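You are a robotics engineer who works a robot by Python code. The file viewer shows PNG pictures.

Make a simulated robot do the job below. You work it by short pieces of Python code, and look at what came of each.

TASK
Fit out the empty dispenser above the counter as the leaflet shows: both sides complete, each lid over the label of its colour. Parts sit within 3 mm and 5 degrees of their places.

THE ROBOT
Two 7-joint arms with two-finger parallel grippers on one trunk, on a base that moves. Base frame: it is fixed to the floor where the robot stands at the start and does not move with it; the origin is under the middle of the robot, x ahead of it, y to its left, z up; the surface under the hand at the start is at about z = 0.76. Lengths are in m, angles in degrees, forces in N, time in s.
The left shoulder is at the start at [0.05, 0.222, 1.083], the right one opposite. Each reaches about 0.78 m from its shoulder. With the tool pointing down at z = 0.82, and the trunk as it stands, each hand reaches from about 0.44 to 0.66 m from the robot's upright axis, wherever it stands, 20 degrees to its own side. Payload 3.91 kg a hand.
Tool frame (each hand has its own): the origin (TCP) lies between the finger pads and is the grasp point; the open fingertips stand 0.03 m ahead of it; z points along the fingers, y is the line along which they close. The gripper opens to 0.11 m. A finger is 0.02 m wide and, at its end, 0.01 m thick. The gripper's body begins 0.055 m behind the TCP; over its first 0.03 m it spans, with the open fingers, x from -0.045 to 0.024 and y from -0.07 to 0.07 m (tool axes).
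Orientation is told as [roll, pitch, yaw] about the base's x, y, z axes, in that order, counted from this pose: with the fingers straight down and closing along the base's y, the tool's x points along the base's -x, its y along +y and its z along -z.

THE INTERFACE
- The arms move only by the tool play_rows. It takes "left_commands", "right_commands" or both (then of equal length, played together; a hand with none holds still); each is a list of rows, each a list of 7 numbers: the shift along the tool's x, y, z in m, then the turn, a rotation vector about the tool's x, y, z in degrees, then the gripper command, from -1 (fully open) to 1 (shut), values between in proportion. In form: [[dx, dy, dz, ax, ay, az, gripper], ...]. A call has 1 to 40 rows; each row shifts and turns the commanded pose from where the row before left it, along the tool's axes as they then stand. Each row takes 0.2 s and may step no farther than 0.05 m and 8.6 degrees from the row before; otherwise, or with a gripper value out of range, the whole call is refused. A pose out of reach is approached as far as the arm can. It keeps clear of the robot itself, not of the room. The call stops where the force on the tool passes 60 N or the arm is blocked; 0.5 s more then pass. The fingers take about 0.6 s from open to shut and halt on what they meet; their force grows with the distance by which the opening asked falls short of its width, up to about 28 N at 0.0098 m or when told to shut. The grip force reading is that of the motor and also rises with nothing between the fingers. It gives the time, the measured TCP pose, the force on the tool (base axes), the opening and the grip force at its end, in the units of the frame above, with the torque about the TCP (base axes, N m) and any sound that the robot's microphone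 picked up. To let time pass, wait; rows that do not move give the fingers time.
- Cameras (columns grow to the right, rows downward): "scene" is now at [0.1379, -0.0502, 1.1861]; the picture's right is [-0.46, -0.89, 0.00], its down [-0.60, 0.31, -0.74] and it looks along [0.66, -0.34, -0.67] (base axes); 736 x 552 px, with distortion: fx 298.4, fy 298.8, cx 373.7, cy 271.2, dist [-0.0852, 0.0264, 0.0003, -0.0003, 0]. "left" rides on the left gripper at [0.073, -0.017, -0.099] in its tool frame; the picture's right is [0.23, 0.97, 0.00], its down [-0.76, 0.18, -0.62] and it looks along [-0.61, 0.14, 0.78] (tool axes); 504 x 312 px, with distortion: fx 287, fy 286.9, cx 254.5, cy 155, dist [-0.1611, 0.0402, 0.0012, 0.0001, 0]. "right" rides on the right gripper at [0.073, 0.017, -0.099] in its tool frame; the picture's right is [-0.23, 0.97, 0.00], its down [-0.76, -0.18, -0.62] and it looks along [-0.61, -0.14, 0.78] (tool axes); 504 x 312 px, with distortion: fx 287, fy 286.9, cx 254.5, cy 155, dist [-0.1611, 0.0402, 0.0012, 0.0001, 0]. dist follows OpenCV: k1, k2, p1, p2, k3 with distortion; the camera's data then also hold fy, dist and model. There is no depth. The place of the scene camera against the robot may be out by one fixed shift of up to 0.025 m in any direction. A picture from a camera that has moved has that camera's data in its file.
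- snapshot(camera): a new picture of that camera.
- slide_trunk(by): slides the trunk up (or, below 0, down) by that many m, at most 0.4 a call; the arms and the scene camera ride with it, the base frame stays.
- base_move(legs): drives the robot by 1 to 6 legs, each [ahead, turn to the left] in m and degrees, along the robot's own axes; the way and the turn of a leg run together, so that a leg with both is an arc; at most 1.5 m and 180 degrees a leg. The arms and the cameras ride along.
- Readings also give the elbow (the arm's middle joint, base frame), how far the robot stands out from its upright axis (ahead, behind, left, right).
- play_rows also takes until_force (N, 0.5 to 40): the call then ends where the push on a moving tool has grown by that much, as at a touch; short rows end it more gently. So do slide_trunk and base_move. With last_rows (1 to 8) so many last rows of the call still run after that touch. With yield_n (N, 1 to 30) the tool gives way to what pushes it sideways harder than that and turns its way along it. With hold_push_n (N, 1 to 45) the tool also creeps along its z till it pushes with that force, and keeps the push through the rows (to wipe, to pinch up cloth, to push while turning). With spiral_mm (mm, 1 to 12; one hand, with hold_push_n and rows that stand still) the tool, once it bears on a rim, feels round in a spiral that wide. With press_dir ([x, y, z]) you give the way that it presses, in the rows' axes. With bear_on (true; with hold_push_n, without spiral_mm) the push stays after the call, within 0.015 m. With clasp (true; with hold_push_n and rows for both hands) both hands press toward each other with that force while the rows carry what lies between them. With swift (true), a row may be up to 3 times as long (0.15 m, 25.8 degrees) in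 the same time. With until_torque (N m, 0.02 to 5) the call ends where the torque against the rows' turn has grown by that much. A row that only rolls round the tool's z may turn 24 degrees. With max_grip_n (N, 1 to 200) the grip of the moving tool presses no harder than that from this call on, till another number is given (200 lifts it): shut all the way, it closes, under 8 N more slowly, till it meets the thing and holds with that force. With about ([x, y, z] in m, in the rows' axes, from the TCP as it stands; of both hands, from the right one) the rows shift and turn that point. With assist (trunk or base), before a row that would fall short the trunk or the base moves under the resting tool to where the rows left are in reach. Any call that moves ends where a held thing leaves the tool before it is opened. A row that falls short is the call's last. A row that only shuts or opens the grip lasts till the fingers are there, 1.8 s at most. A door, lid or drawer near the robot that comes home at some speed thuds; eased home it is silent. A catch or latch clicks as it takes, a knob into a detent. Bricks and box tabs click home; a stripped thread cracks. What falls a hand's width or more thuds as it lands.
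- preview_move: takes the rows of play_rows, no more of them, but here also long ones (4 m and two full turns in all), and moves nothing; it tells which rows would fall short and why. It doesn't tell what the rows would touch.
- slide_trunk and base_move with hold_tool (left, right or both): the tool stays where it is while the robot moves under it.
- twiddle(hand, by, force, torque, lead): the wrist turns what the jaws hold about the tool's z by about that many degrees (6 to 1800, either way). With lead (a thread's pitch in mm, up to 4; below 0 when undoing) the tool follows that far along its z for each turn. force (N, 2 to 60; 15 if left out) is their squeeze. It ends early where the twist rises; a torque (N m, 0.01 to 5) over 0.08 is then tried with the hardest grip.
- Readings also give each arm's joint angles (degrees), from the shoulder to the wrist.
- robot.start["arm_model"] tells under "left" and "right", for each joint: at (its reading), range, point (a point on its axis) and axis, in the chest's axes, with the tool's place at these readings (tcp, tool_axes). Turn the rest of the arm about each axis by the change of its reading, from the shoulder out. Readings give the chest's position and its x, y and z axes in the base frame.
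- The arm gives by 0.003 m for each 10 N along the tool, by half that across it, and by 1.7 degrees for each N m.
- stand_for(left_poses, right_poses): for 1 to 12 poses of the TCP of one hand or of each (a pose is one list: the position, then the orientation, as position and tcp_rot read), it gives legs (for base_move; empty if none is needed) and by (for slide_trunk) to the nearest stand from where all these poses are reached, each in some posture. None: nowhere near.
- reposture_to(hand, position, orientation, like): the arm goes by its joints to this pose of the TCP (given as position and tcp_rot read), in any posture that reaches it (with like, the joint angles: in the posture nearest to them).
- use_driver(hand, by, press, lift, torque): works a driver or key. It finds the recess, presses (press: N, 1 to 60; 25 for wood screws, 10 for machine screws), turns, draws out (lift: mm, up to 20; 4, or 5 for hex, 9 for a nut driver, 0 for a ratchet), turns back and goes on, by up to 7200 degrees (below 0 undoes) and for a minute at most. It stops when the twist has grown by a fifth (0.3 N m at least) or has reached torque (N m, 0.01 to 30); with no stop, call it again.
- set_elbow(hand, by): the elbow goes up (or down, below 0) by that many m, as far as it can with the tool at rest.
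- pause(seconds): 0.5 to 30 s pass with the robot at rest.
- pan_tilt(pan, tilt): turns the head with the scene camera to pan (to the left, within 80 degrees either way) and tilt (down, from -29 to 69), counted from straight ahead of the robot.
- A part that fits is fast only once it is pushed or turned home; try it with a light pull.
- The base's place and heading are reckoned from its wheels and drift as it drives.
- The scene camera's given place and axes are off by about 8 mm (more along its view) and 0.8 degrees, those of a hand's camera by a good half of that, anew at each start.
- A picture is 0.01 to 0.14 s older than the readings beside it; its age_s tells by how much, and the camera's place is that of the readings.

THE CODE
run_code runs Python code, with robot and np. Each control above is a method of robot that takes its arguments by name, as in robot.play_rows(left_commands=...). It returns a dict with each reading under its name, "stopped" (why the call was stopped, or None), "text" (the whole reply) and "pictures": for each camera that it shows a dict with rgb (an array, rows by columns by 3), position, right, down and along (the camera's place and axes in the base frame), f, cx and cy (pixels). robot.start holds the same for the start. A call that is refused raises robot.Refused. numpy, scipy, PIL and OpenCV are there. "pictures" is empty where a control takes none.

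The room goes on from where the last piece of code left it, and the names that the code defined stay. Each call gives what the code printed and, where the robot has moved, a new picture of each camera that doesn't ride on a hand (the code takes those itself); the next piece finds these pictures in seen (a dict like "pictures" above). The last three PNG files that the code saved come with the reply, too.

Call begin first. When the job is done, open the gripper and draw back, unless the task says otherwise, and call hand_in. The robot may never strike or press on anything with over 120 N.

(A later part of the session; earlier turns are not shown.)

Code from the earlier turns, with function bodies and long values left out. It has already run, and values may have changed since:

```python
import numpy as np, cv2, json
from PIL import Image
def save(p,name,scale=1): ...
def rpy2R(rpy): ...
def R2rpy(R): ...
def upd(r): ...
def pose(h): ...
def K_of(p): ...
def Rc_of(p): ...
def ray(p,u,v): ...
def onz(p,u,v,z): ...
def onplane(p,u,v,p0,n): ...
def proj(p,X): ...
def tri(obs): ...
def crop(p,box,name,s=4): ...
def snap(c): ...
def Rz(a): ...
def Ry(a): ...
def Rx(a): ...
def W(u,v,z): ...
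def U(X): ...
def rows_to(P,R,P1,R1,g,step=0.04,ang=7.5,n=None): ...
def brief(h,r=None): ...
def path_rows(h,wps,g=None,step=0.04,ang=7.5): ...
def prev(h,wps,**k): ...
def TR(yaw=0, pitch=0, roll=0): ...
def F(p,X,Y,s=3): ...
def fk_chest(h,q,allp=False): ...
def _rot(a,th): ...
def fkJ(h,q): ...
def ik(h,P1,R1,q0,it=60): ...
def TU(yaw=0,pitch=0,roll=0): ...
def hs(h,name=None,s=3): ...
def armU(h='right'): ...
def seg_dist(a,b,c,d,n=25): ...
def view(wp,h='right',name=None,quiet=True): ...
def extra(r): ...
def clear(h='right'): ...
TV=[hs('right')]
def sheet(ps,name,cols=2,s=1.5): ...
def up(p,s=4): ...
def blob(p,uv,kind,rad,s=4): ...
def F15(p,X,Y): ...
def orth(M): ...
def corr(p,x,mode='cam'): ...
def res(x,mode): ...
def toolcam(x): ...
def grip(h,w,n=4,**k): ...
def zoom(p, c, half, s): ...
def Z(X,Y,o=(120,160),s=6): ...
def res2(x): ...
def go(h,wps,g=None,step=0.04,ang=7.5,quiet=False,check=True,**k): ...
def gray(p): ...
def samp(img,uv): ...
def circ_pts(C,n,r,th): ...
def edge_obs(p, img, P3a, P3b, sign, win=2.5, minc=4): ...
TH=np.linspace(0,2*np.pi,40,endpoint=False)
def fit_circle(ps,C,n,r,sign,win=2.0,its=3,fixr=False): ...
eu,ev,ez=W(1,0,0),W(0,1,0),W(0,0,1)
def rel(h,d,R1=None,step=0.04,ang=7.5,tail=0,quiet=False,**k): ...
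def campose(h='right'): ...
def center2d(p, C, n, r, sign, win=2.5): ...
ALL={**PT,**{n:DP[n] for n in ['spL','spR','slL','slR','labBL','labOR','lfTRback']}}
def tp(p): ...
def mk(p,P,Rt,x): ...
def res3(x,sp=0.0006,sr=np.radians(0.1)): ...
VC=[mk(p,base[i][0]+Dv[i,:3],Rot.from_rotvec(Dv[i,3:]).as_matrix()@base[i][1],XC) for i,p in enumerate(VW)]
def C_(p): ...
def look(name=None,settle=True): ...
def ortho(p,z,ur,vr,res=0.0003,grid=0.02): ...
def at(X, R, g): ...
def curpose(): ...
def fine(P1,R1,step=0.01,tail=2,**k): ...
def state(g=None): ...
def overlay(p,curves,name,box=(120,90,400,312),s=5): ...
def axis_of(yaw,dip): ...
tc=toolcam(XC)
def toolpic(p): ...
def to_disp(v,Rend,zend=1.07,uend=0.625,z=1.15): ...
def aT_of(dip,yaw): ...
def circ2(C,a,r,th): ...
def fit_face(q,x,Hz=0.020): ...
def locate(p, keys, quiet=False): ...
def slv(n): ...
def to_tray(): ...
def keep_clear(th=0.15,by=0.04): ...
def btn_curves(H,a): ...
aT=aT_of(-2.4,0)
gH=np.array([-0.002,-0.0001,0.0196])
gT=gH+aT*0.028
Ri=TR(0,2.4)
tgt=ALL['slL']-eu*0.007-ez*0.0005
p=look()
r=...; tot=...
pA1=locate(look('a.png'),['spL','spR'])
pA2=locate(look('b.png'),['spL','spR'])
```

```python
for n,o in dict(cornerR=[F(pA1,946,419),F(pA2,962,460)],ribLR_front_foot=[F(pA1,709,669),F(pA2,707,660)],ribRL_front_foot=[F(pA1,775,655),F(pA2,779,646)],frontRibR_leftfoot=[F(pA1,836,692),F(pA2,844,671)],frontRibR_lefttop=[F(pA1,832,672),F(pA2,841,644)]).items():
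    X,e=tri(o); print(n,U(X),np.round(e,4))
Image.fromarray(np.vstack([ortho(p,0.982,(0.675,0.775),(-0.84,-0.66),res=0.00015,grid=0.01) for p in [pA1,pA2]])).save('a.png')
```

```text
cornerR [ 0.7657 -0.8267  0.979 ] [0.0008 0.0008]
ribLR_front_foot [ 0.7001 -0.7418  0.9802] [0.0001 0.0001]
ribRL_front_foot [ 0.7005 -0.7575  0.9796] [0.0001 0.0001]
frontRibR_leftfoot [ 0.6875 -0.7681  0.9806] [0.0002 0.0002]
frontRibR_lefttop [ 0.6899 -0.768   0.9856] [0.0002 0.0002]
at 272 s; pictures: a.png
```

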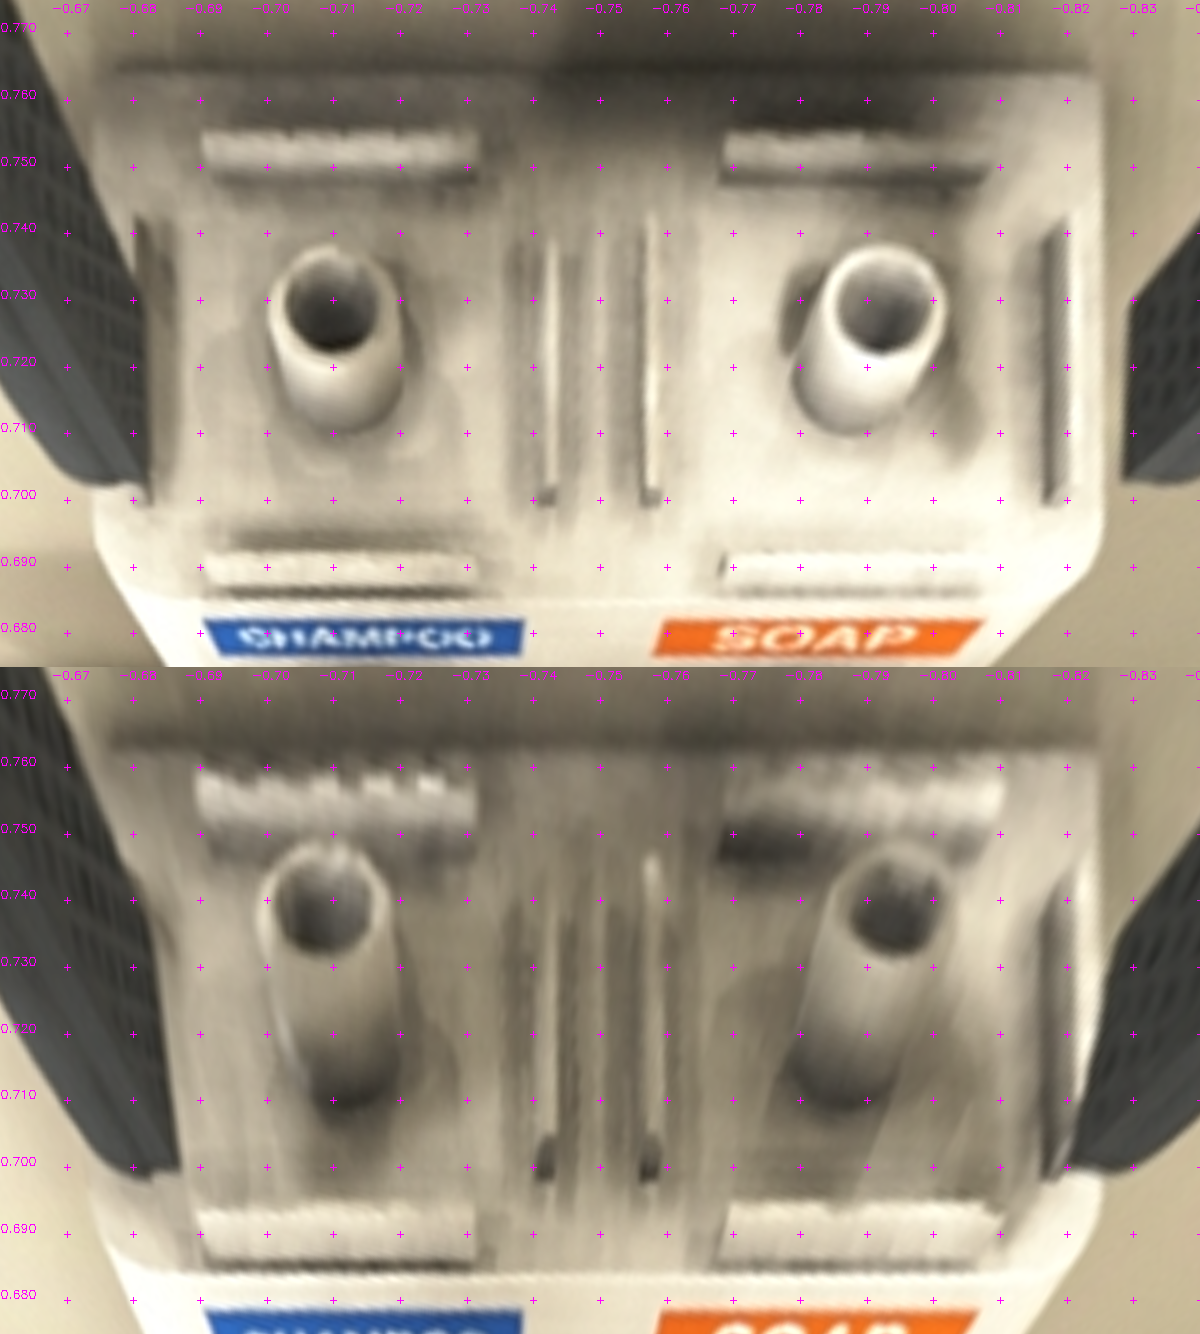

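```python
print('tank1 top FL',U(onplane(*F15(VC[7],359,656),W(0.590,0,0),eu)),U(onplane(*F15(C_(TV[8]),1109,646),W(0.590,0,0),eu)))
print('tank1 top FR',U(onplane(*F15(VC[7],439,650),W(0.590,0,0),eu)),U(onplane(*F15(C_(TV[8]),1185,632),W(0.590,0,0),eu)))
for n,(X,Y) in dict(plateL_low=(185,428),plateR_low=(1310,255),plateL_up=(60,255),plateR_up=(1393,88),houseR=(1437,0),houseL=(0,150),fingerblockL=(130,450),fingerblockR=(1315,272)).items():
    print(n,onplane(*F(tc,X,Y),[0.024,0,0],[1,0,0])*1000,onplane(*F(tc,X,Y),[0,0,-0.055],[0,0,1])*1000)
grip('right',0.04)
go('right',[(W(0.63,-0.75,1.10),TR(0,-15))]); to_tray()
go('right',[(W(0.53,-0.12,1.02),TR(30,-10))]); clear()
```

```text
tank1 top FL [ 0.59   -0.149   0.8645] [ 0.59   -0.1487  0.8622]
tank1 top FR [ 0.59   -0.2031  0.8609] [ 0.59   -0.2034  0.8625]
plateL_low [ 24.      53.1614 -60.644 ] [ 17.9806  57.2356 -55.    ]
plateR_low [ 24.     -52.6429 -60.2347] [ 18.4631 -60.0269 -55.    ]
plateL_up [ 24.      53.3342 -78.5288] [-15.359   80.1034 -55.    ]
plateR_up [ 24.     -51.5434 -78.6748] [ -15.7879 -103.7728  -55.    ]
houseR [ 24.     -51.1081 -86.3653] [ -45.8723 -142.2512  -55.    ]
houseL [ 24.      52.5793 -86.4499] [-46.3124  99.3923 -55.    ]
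fingerblockL [ 24.      58.7846 -59.349 ] [ 19.4803  62.3267 -55.    ]
fingerblockR [ 24.     -54.7831 -57.7431] [ 21.2369 -58.5803 -55.    ]
right t 274.3 U [ 0.6309 -0.7507  1.1004] rpy [0.0, -15.0, -12.6] F [1.0, 0.1, 0.3] T [0.0, 0.01, 0.01] w 0.0407 gf 0.1 stop None
right t 277.8 U [ 0.5588 -0.279   1.1162] rpy [-0.4, -10.4, -12.6] F [0.3, 0.2, -1.1] T [0.0, 0.02, 0.02] w 0.0407 gf 0.0 stop None
  q [81.6, 58.4, -66.6, 110.4, 80.6, -107.9, 92.5] elbow [ 0.53  -0.553  1.221] {'top': 0.202, 'side': 0.23, 'rail': 0.22}
  q [106.0, 60.6, -96.8, 110.5, 89.4, -95.0, 93.5] elbow [ 0.527 -0.567  1.28 ] {'top': 0.26, 'side': 0.27, 'rail': 0.266}
right t 280.6 U [ 0.5287 -0.1177  1.0204] rpy [-0.1, -9.6, 17.6] F [0.6, -1.2, -0.4] T [0.02, 0.01, -0.02] w 0.0407 gf 0.2 stop None
  q [91.8, 33.0, -98.0, 88.2, 82.5, -79.6, 70.5] elbow [ 0.528 -0.42   1.242] {'top': 0.222, 'side': 0.222, 'rail': 0.234}
at 281 s; pictures: scene
```

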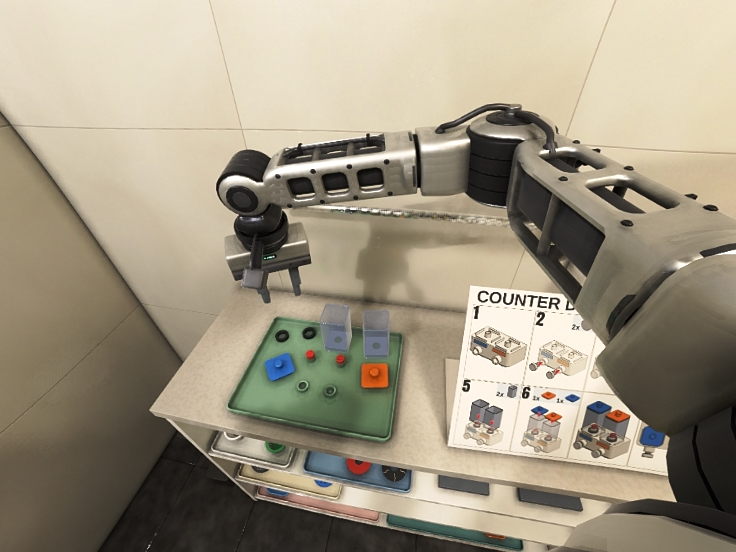

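```python
gR=np.array([0.004,0,0.0275])
Rr=TR(45,-10)
go('right',[(W(0.595,-0.045,1.02),Rr)]); clear()
r=upd(robot.slide_trunk(by=-0.07)); extra(r); clear()
r=upd(robot.slide_trunk(by=-0.07)); extra(r); clear(); print(U(r['chest position']),r['stands out']); state(gR)
p=look('a.png')
```

```text
right t 281.6 U [ 0.595  -0.0467  1.0237] rpy [0.0, -10.2, 32.9] F [-0.6, 0.5, 0.9] T [0.01, -0.03, 0.0] w 0.0407 gf 0.0 stop None
  q [89.4, 18.4, -95.2, 53.2, 87.0, -77.0, 34.7] elbow [ 0.499 -0.35   1.232] {'top': 0.234, 'side': 0.234, 'rail': 0.183}
  q [89.9, 18.4, -96.5, 53.3, 87.8, -76.2, 35.0] elbow [ 0.497 -0.35   1.166] {'top': 0.179, 'side': 0.179, 'rail': 0.138}
  q [89.7, 18.3, -96.3, 53.4, 87.6, -76.2, 35.0] elbow [ 0.497 -0.349  1.096] {'top': 0.132, 'side': 0.132, 'rail': 0.12}
[ 0.0472 -0.3733  1.1001] [0.654, 0.293, 0.579, 0.362]
  TCP [ 0.5948 -0.0477  0.8844] pt [ 0.5955 -0.047   0.8567] rpy [ -0.1 -10.4  45.1] F [ 0.2 -0.3  0. ] T [-0.01 -0.    0.01] w 0.0407 gf 0.1
at 285 s; pictures: scene, a.png
```

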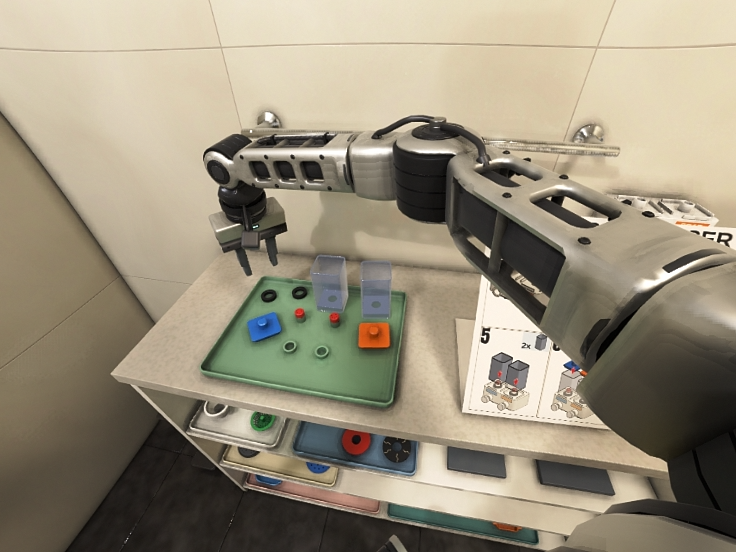

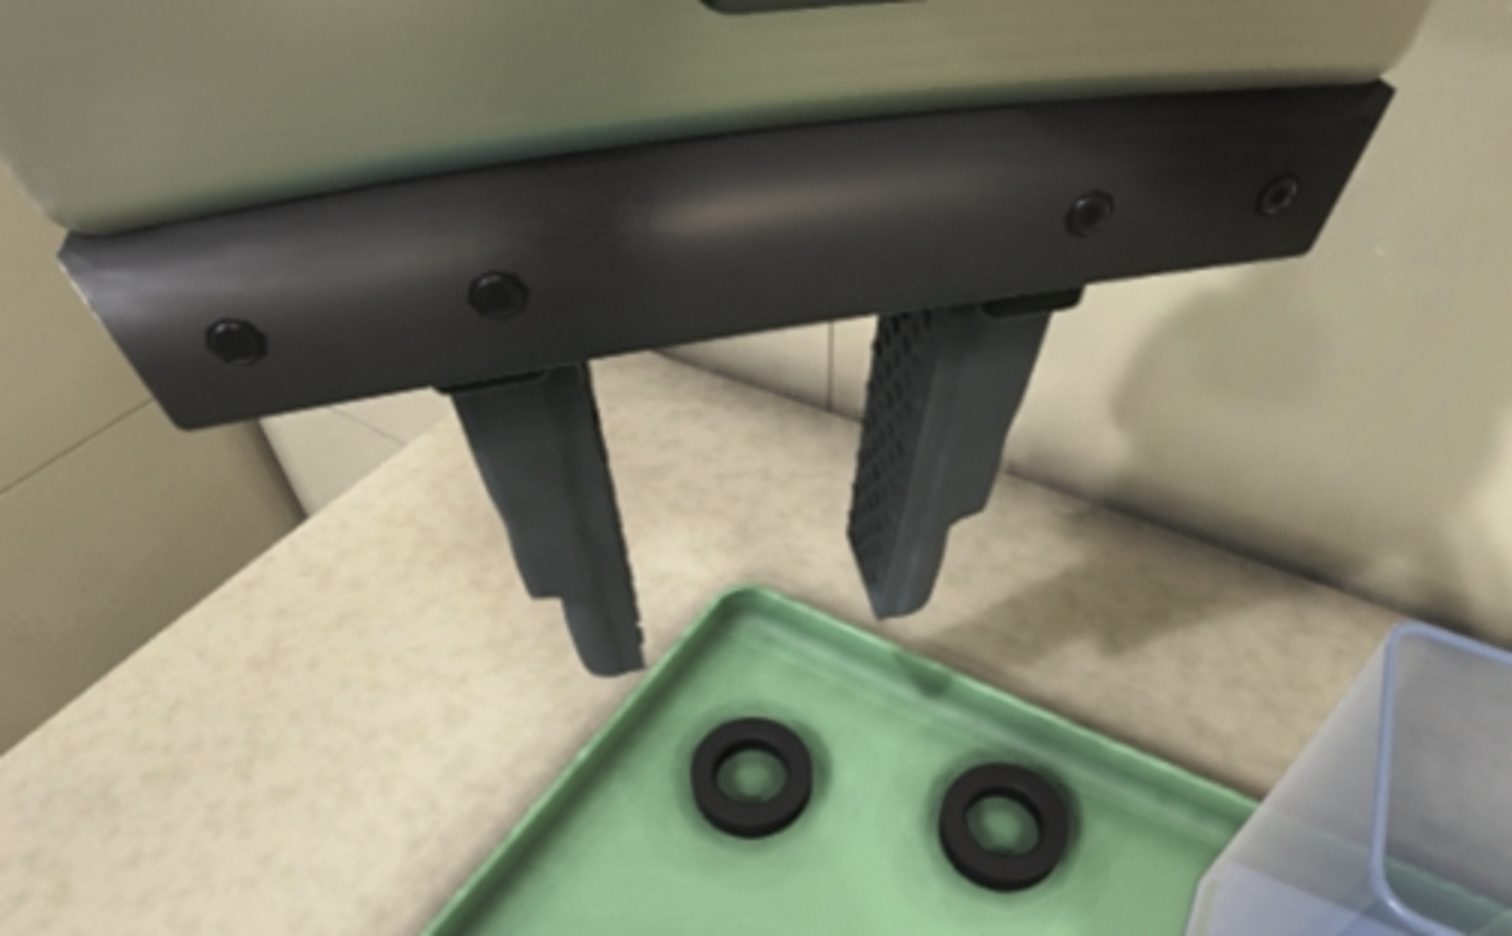

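```python
pr0=p
def ring_curves(C,n=None,ro=0.016,ri=0.0095,h=0.008):
    n=ez if n is None else n
    return [circ_pts(C+n*h/2,n,ro,TH),circ_pts(C+n*h/2,n,ri,TH),circ_pts(C-n*h/2,n,ro,TH),circ_pts(C-n*h/2,n,ri,TH)]
R1=W(0.610,-0.033,0.767); R2=W(0.6274,-0.0965,0.767)
go('right',[(at(R1+ez*0.03,Rr,gR),Rr)],step=0.015); clear(); state(gR)
p=look()
overlay(p,ring_curves(R1)+ring_curves(R2),'a.png',box=(180,150,400,290),s=6)
overlay(pr0,ring_curves(R1)+ring_curves(R2),'b.png',box=(220,225,370,305),s=9)
```

```text
right t 286.2 U [ 0.6075 -0.0343  0.8285] rpy [0.0, -10.2, 32.7] F [-0.2, 0.3, -0.4] T [-0.04, 0.0, 0.03] w 0.0407 gf 0.0 stop None
  q [83.0, 11.5, -95.5, 38.7, 86.2, -71.1, 27.8] elbow [ 0.476 -0.321  1.062] {'top': 0.151, 'side': 0.149, 'rail': 0.12}
  TCP [ 0.6071 -0.0336  0.8278] pt [ 0.6078 -0.0329  0.8   ] rpy [  0.  -10.4  45.2] F [-0.3  0.3 -0.4] T [-0.04 -0.01  0.03] w 0.0407 gf 0.0
at 287 s; pictures: scene, a.png, b.png
```

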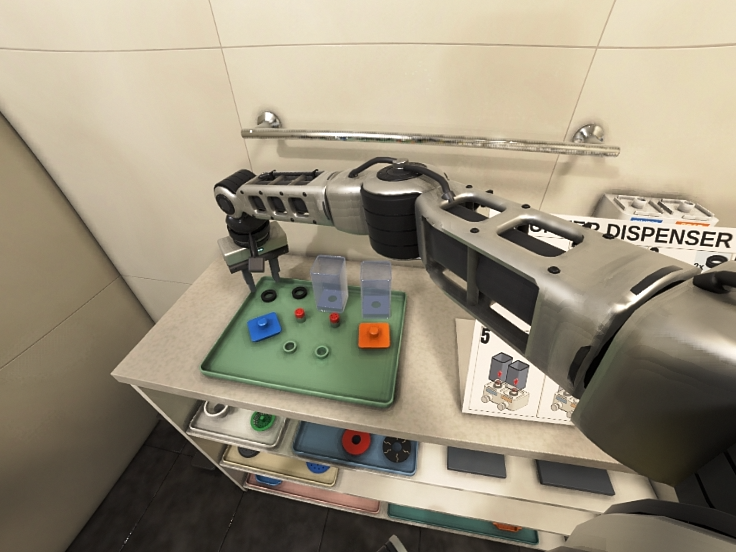

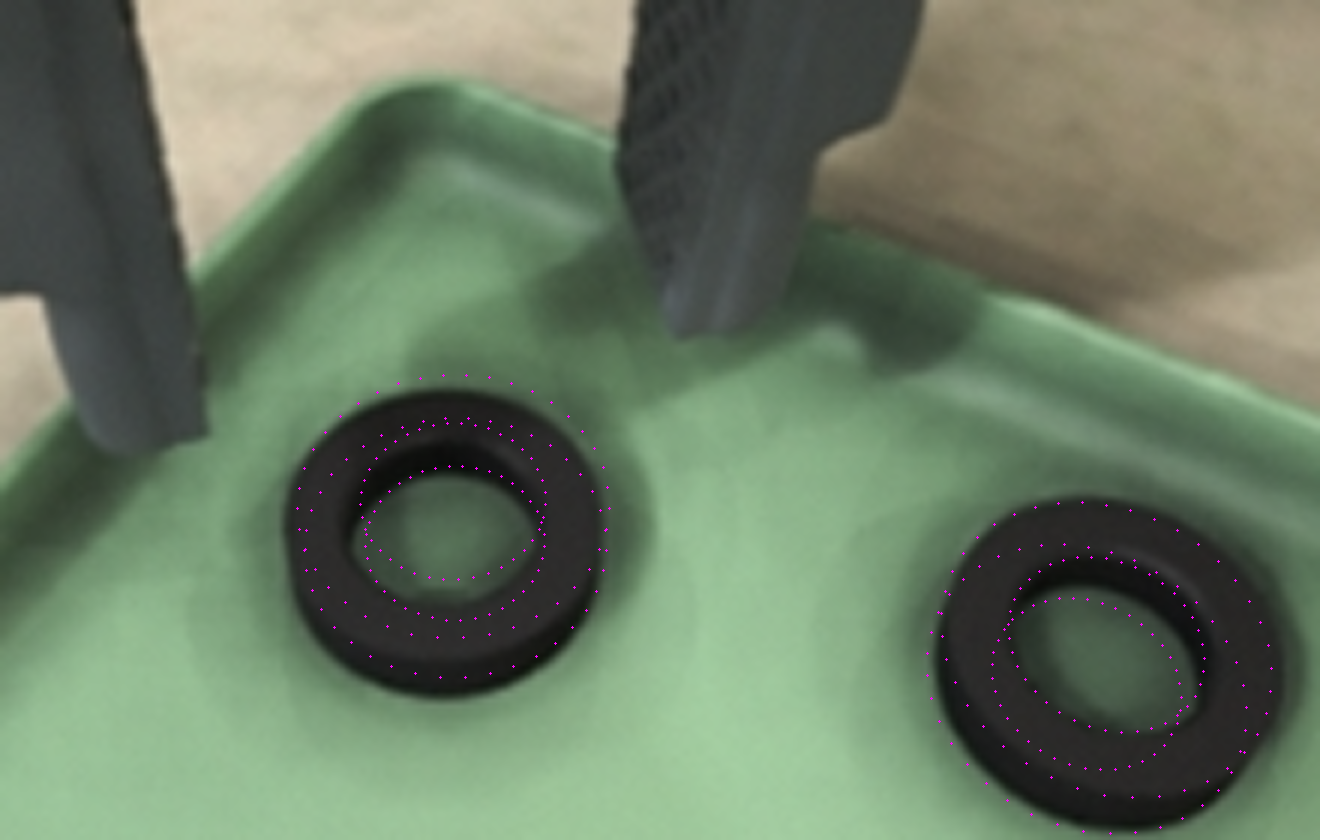

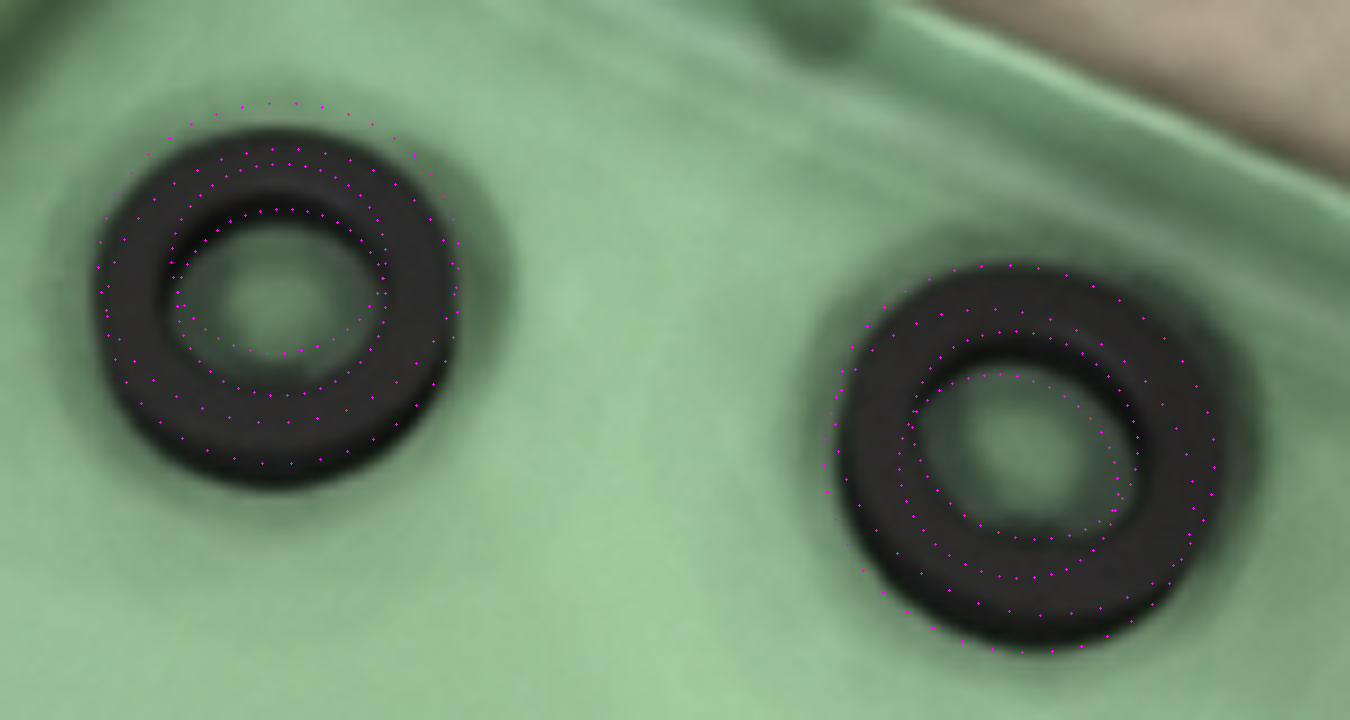

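```python
def ring_meas(p,C,z=0.7665):
    d=np.dot(C-p['position'],p['along']); b=blob(p,proj(p,C)[0],'ring',int(0.024*287/d)+2)
    return onz(p,*b[1],z)
for q in [p,pr0]: print(U(ring_meas(q,R1)),U(ring_meas(q,R2)))
R1=(ring_meas(p,R1)+ring_meas(pr0,R1))/2; R2=(ring_meas(p,R2)+ring_meas(pr0,R2))/2
grip('right',0.039)
fine(at(R1+ez*0.012,Rr,gR),Rr,step=0.006); state(gR)
r=fine(at(R1-ez*0.002,Rr,gR),Rr,step=0.001,tail=0,until_force=2.5); state(gR)
p=look(); overlay(p,ring_curves(R1),'a.png',box=(180,140,330,250),s=8)
```

```text
[ 0.6079 -0.0338  0.7665] [ 0.6292 -0.0982  0.7665]
[ 0.6077 -0.0343  0.7665] [ 0.6294 -0.0984  0.7665]
  TCP [ 0.6081 -0.0337  0.804 ] pt [ 0.6088 -0.033   0.7762] rpy [  0.1 -10.2  45.1] F [ 0.   1.2 -0.5] T [ 0.02  0.01 -0.03] w 0.0393 gf 0.2
["stopped in row 12 (right hand): the force on the tool changed by as much as was asked; the commanded pose now lies on the row's line, as far along as the tool got"]
  TCP [ 0.6069 -0.0345  0.7959] pt [ 0.6075 -0.034   0.7681] rpy [-0.2 -9.8 44.6] F [0.6 0.1 0.7] T [ 0.   -0.01  0.  ] w 0.0393 gf 0.3
at 292 s; pictures: scene, a.png
```

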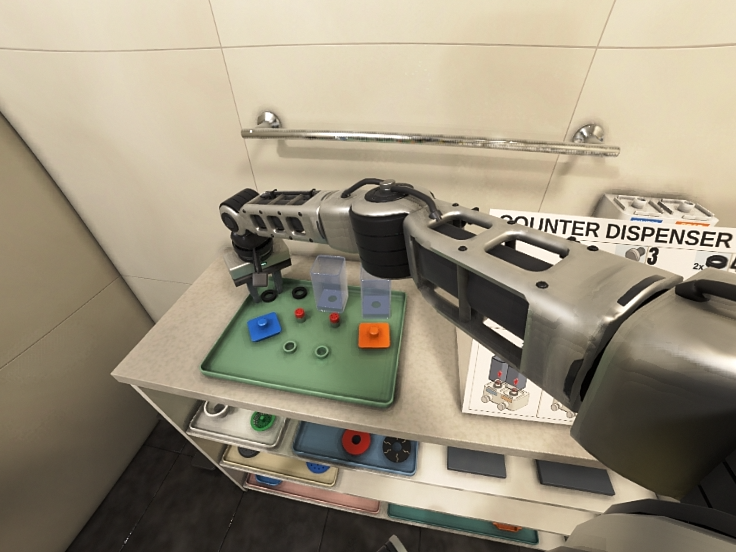

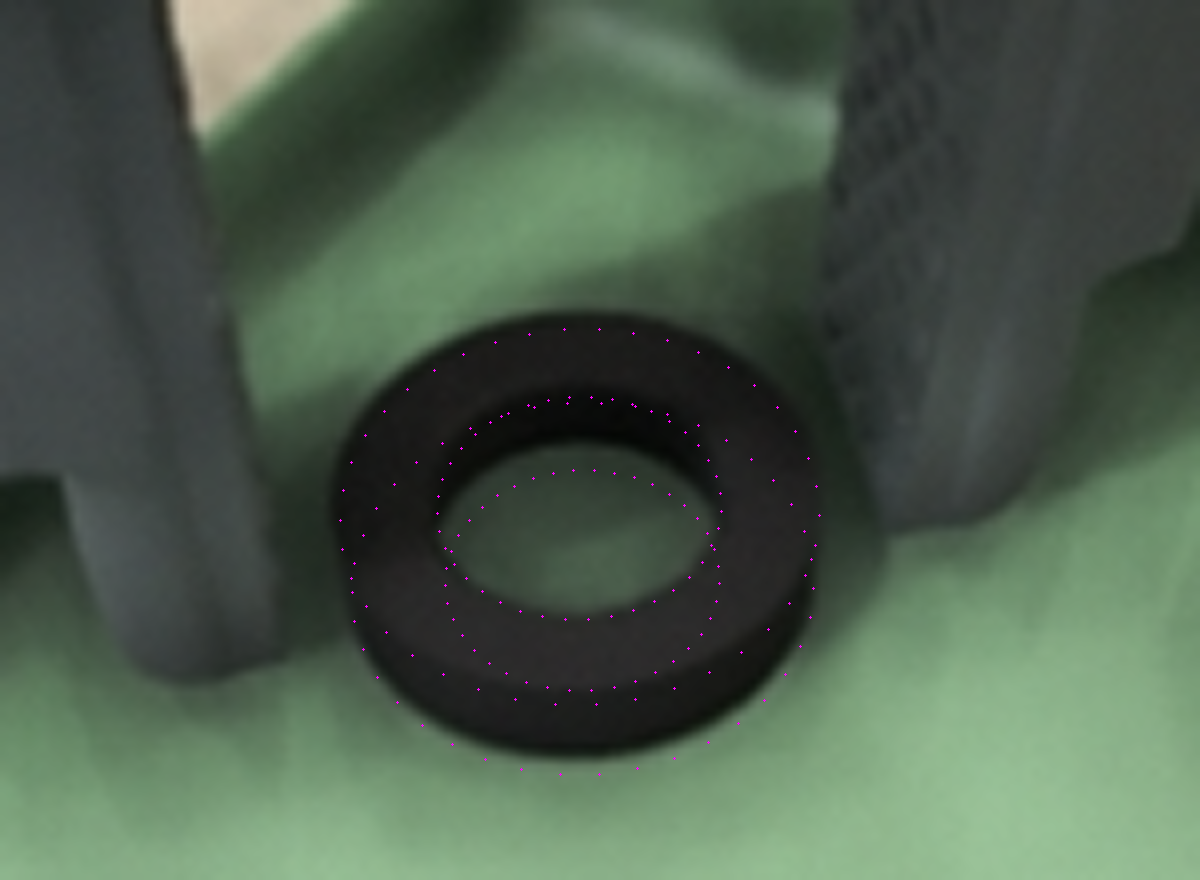

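```python
rel('right',[0,0,0.0004],tail=1,quiet=True)
grip('right',0.0,n=1,max_grip_n=18); upd(robot.pause(seconds=0.5)); state(gR)
pg=look()
rel('right',[0,0,0.012],step=0.003,quiet=True); rel('right',W(-0.008,-0.008,0.04),step=0.012,quiet=True); state(gR)
p=look()
nT=Rr.T@ez; print(nT)
overlay(toolpic(p),ring_curves(gR,nT),'a.png',box=(180,140,330,250),s=8)
overlay(toolpic(pg),ring_curves(gR,nT),'b.png',box=(180,140,330,250),s=8)
```

```text
TCP [ 0.6068 -0.0345  0.7957] pt [ 0.6072 -0.0341  0.7679] rpy [ 0.1 -9.4 44.6] F [-0.1 -0.3  0.3] T [ 0.    0.03 -0.01] w 0.0307 gf 16.8
  TCP [ 0.6013 -0.0421  0.8485] pt [ 0.6018 -0.0416  0.8207] rpy [ 0.1 -9.6 44.7] F [ 0.7 -0.2 -0.7] T [-0.03  0.04 -0.02] w 0.0307 gf 16.5
[-0.1736  0.     -0.9848]
at 298 s; pictures: scene, a.png, b.png
```

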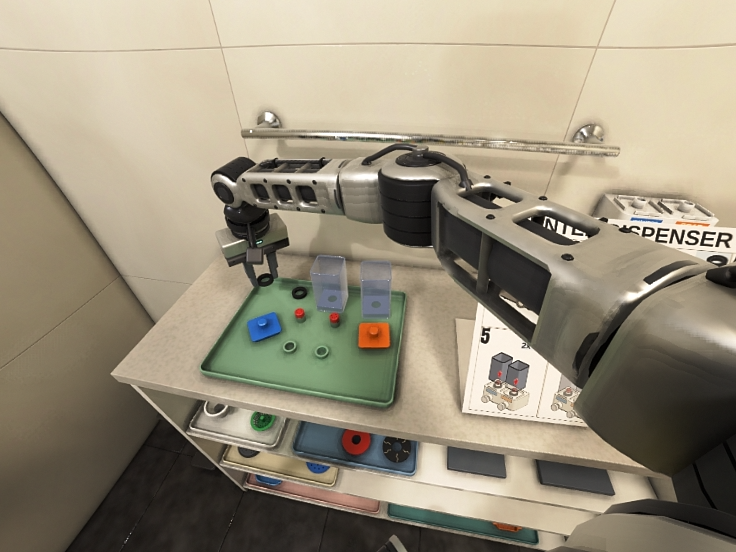

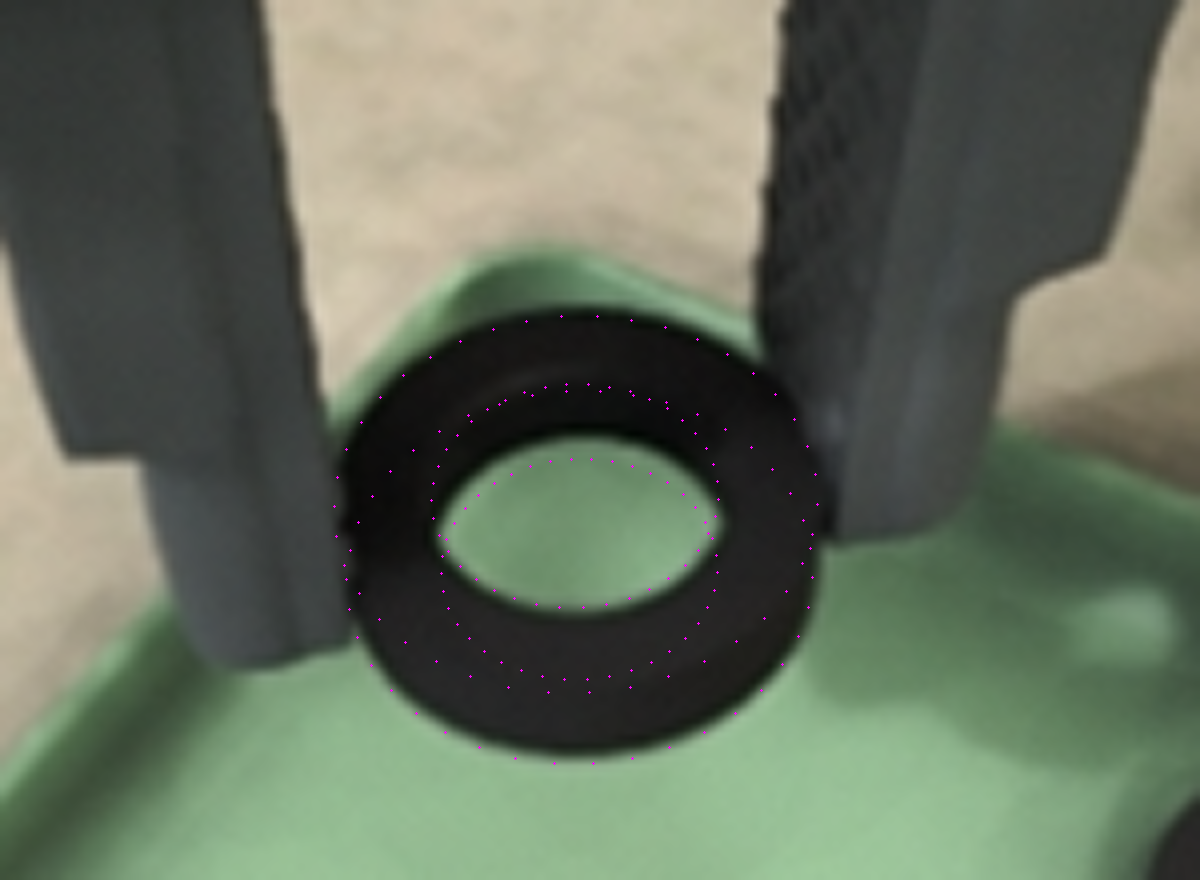

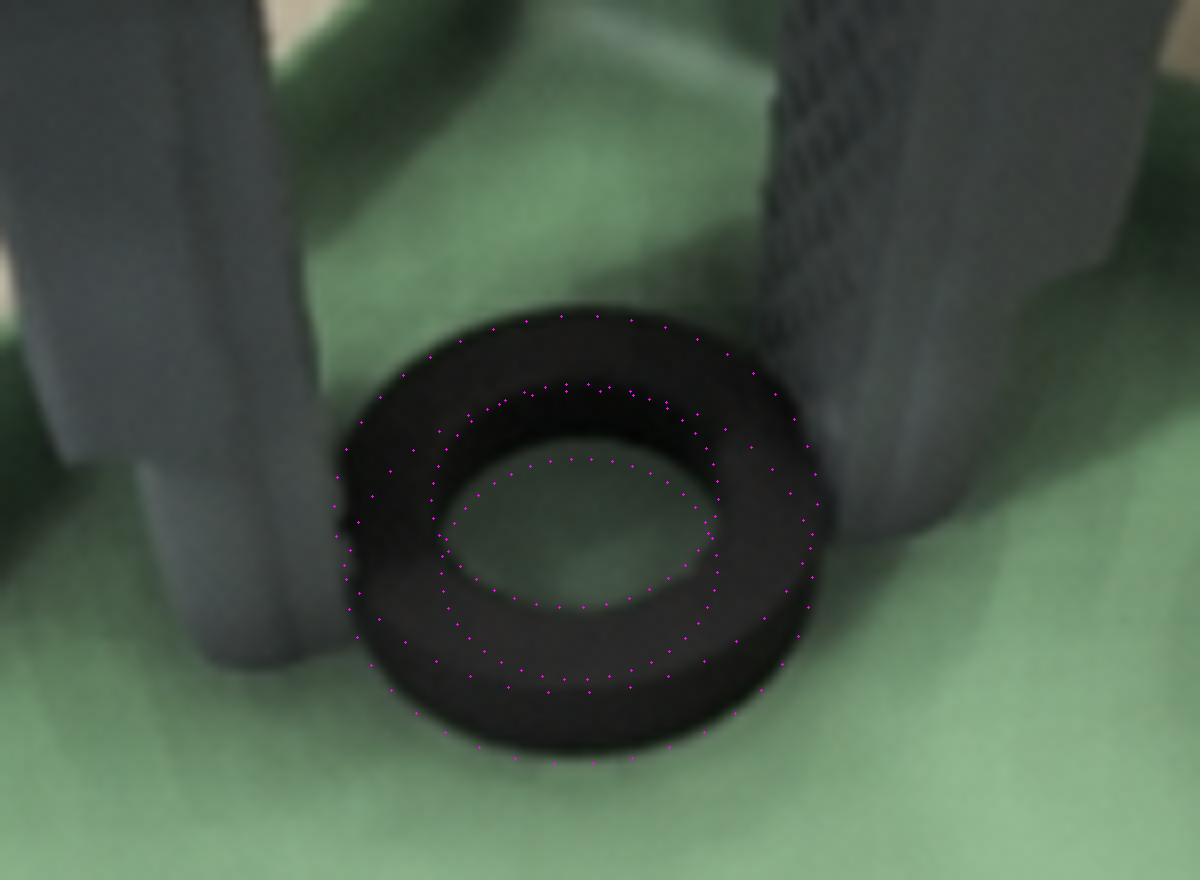

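```python
gR1=np.array([0.0035,-0.0001,0.0273])
rel('right',W(-0.012,-0.005,0.03),step=0.015,quiet=True)
r=upd(robot.slide_trunk(by=0.14)); extra(r); clear(); print(U(r['chest position']))
def to_disp2(X,Rend,g,z=1.15,above=0.04):
    go('right',[(W(0.56,-0.14,1.06),TR(20,-10)),(W(0.57,-0.26,1.12),TR(0,-10)),(W(0.59,-0.38,z),TR(0,-10))],quiet=True); clear()
    Pe=at(X+ez*above,Rend,g); u=U(Pe)
    go('right',[(W(0.60,-0.52,z),TR(0,-10)),(W(0.62,min(u[1],-0.73),z),Rend),(W(0.67,u[1],max(u[2]+0.02,1.08)),Rend),(Pe,Rend)],quiet=True); clear()
Rd=TR(0,-9.7)
to_disp2(ALL['spR'],Rd,gR1,above=0.035)
state(gR1)
p=locate(look('a.png'),['spL'])
```

```text
q [88.2, 18.6, -94.4, 54.6, 86.0, -77.3, 36.5] elbow [ 0.497 -0.35   1.229] {'top': 0.232, 'side': 0.232, 'rail': 0.184}
[ 0.0464 -0.3728  1.2399]
  q [103.9, 79.2, -86.4, 114.6, 89.1, -102.8, 78.3] elbow [ 0.492 -0.652  1.262] {'top': 0.252, 'side': 0.293, 'rail': 0.277}
  q [91.6, 105.8, -90.4, 57.4, 90.0, -81.1, -4.3] elbow [ 0.399 -0.749  1.241] {'top': 0.218, 'side': 0.391, 'rail': 0.242}
  TCP [ 0.7166 -0.7899  1.0559] pt [ 0.7178 -0.7898  1.0284] rpy [ 0.3 -9.8  0.1] F [-0.1  0.1  0.2] T [-0.02 -0.01 -0.02] w 0.0307 gf 16.1
    spL [ 0.39 -0.31  0.48] 0.42
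   dP [-0.48  0.2  -0.23]
at 309 s; pictures: scene, a.png
```

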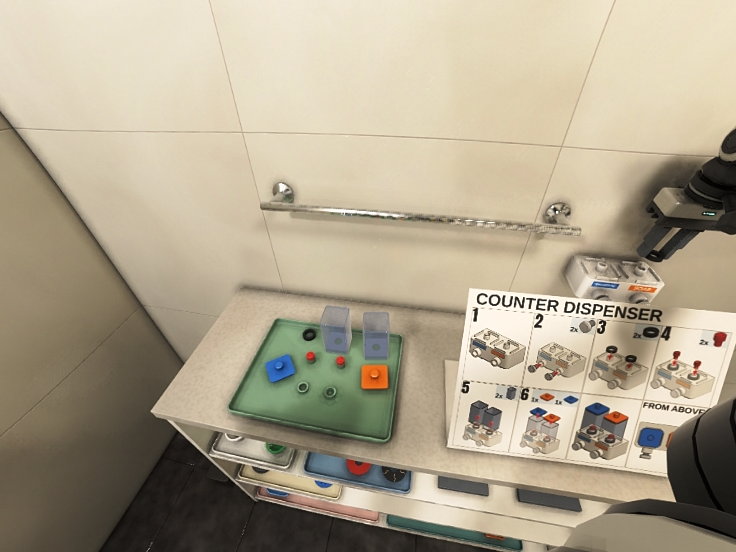

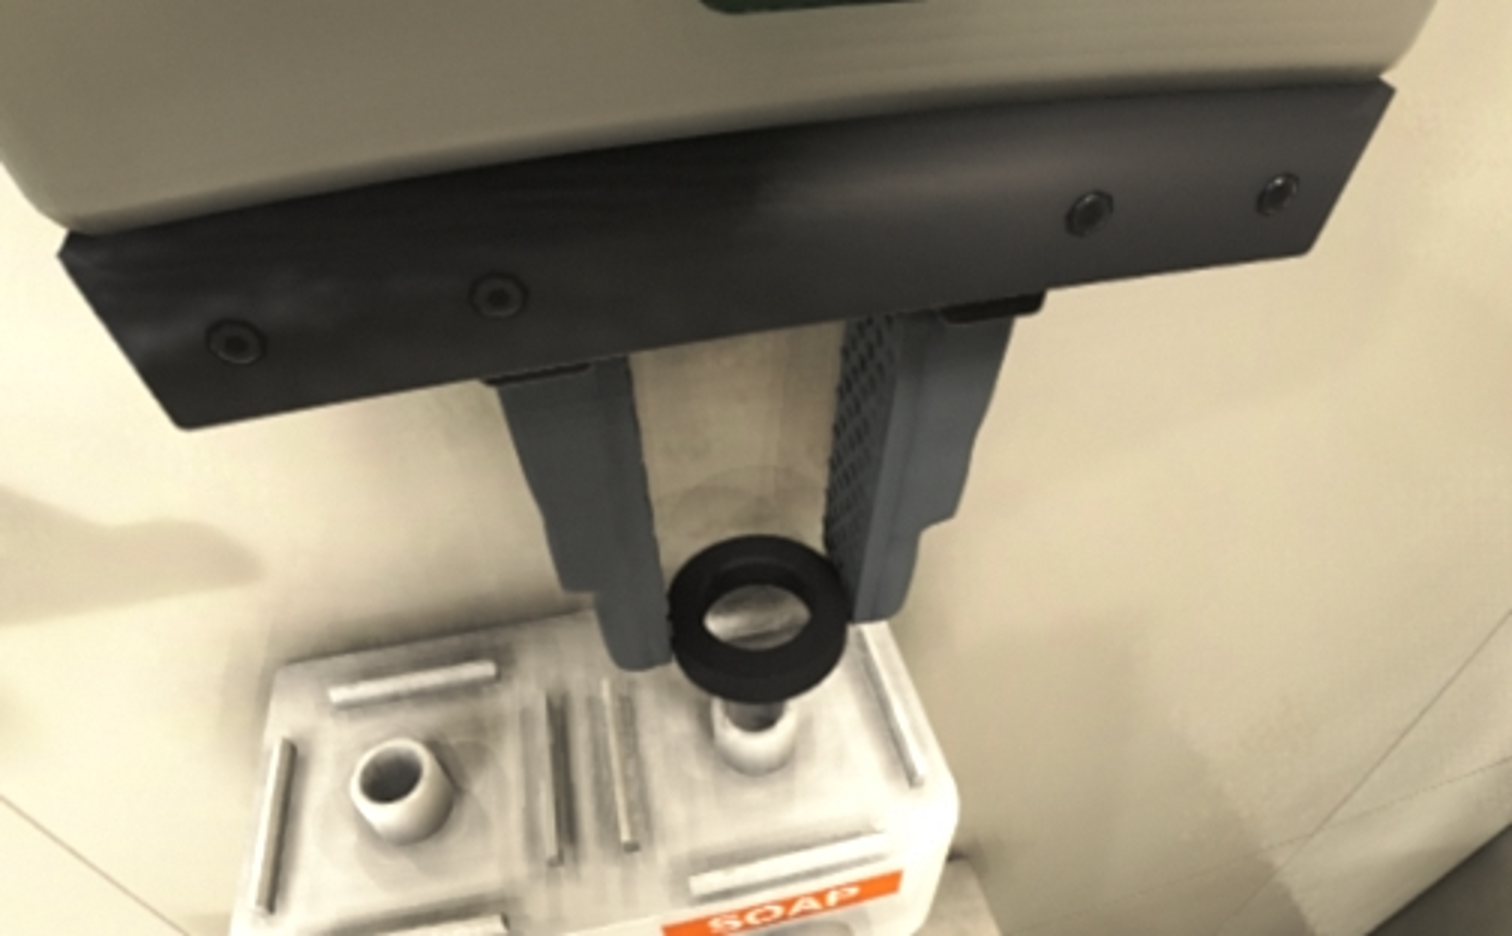

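```python
def spg(n): return [circ_pts(ALL[n]+ez*0.0012,ez,0.0065,TH),circ_pts(ALL[n]-ez*0.003,ez,0.009,TH),circ_pts(ALL[n]-ez*0.014,ez,0.009,TH)]
tgt=ALL['spR']+ez*0.0095
fine(at(tgt,Rd,gR1),Rd,step=0.005,tail=0,until_force=3)
p=locate(look(),['spL']); err=p['TP']+p['TR']@gR1-tgt; print('err',U(err)*1000); state(gR1)
overlay(p,spg('spL')+spg('spR'),'a.png',box=(70,160,320,290),s=6)
```

```text
spL [0.58 1.4  0.34] 0.2
   dP [-0.25 -1.1  -0.67]
err [-1.054  0.56  -0.923]
  TCP [ 0.7178 -0.7862  1.0309] pt [ 0.719  -0.7863  1.0034] rpy [-0.1 -9.9 -0.3] F [-0.8  0.5  0.8] T [ 0.04 -0.    0.  ] w 0.0307 gf 16.9
at 311 s; pictures: scene, a.png
```

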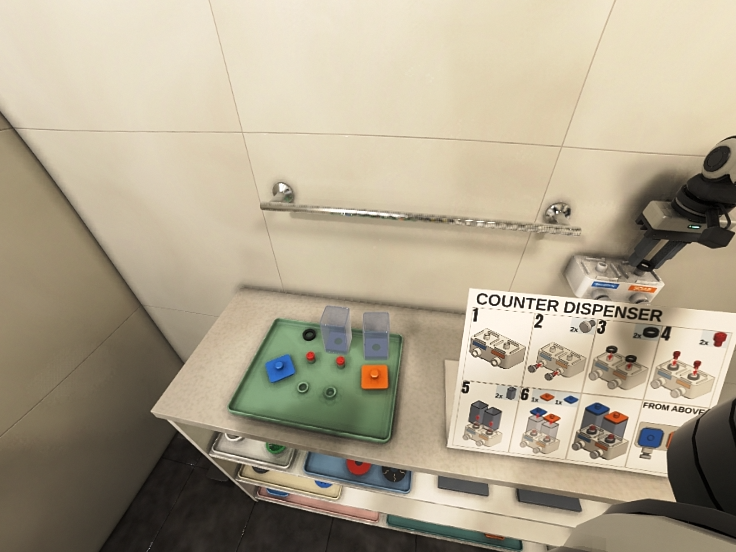

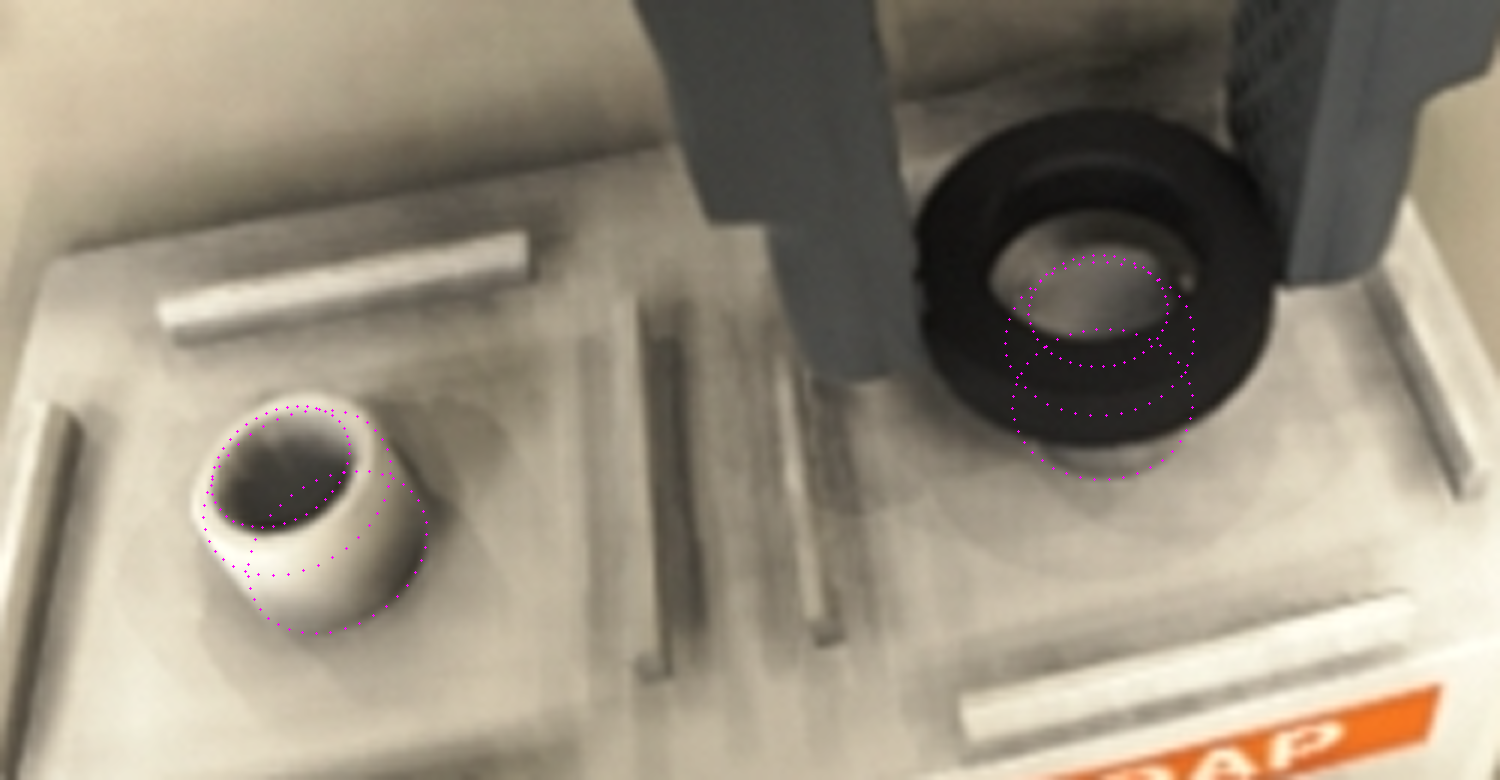

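```python
rel('right',W(0.0007,-0.0007,-0.001),tail=2,quiet=True); state(gR1)
r=rel('right',[0,0,-0.022],step=0.001,until_force=4,quiet=True); upd(robot.pause(seconds=0.5)); state(gR1)
p=locate(look(),['spL']); print('ring',U(p['TP']+p['TR']@gR1))
overlay(p,spg('spL')+spg('spR'),'a.png',box=(70,140,320,270),s=6)
```

```text
TCP [ 0.7197 -0.7866  1.0301] pt [ 0.7209 -0.7868  1.0026] rpy [-0.2 -9.9 -0.3] F [0.9 0.4 0.8] T [-0.01 -0.01  0.02] w 0.0307 gf 16.2
["stopped in row 9 (right hand): the force on the tool changed by as much as was asked; the commanded pose now lies on the row's line, as far along as the tool got"]
  TCP [ 0.7184 -0.787   1.0235] pt [ 0.7196 -0.7873  0.996 ] rpy [-0.3 -9.9 -0.2] F [ 2.4 -0.7  0.2] T [-0.03 -0.07 -0.01] w 0.0307 gf 16.7
    spL [-0.18  0.14 -0.23] 0.76
   dP [ 0.22 -0.09  0.13]
ring [ 0.7198 -0.7874  0.9962]
at 315 s; pictures: scene, a.png
```

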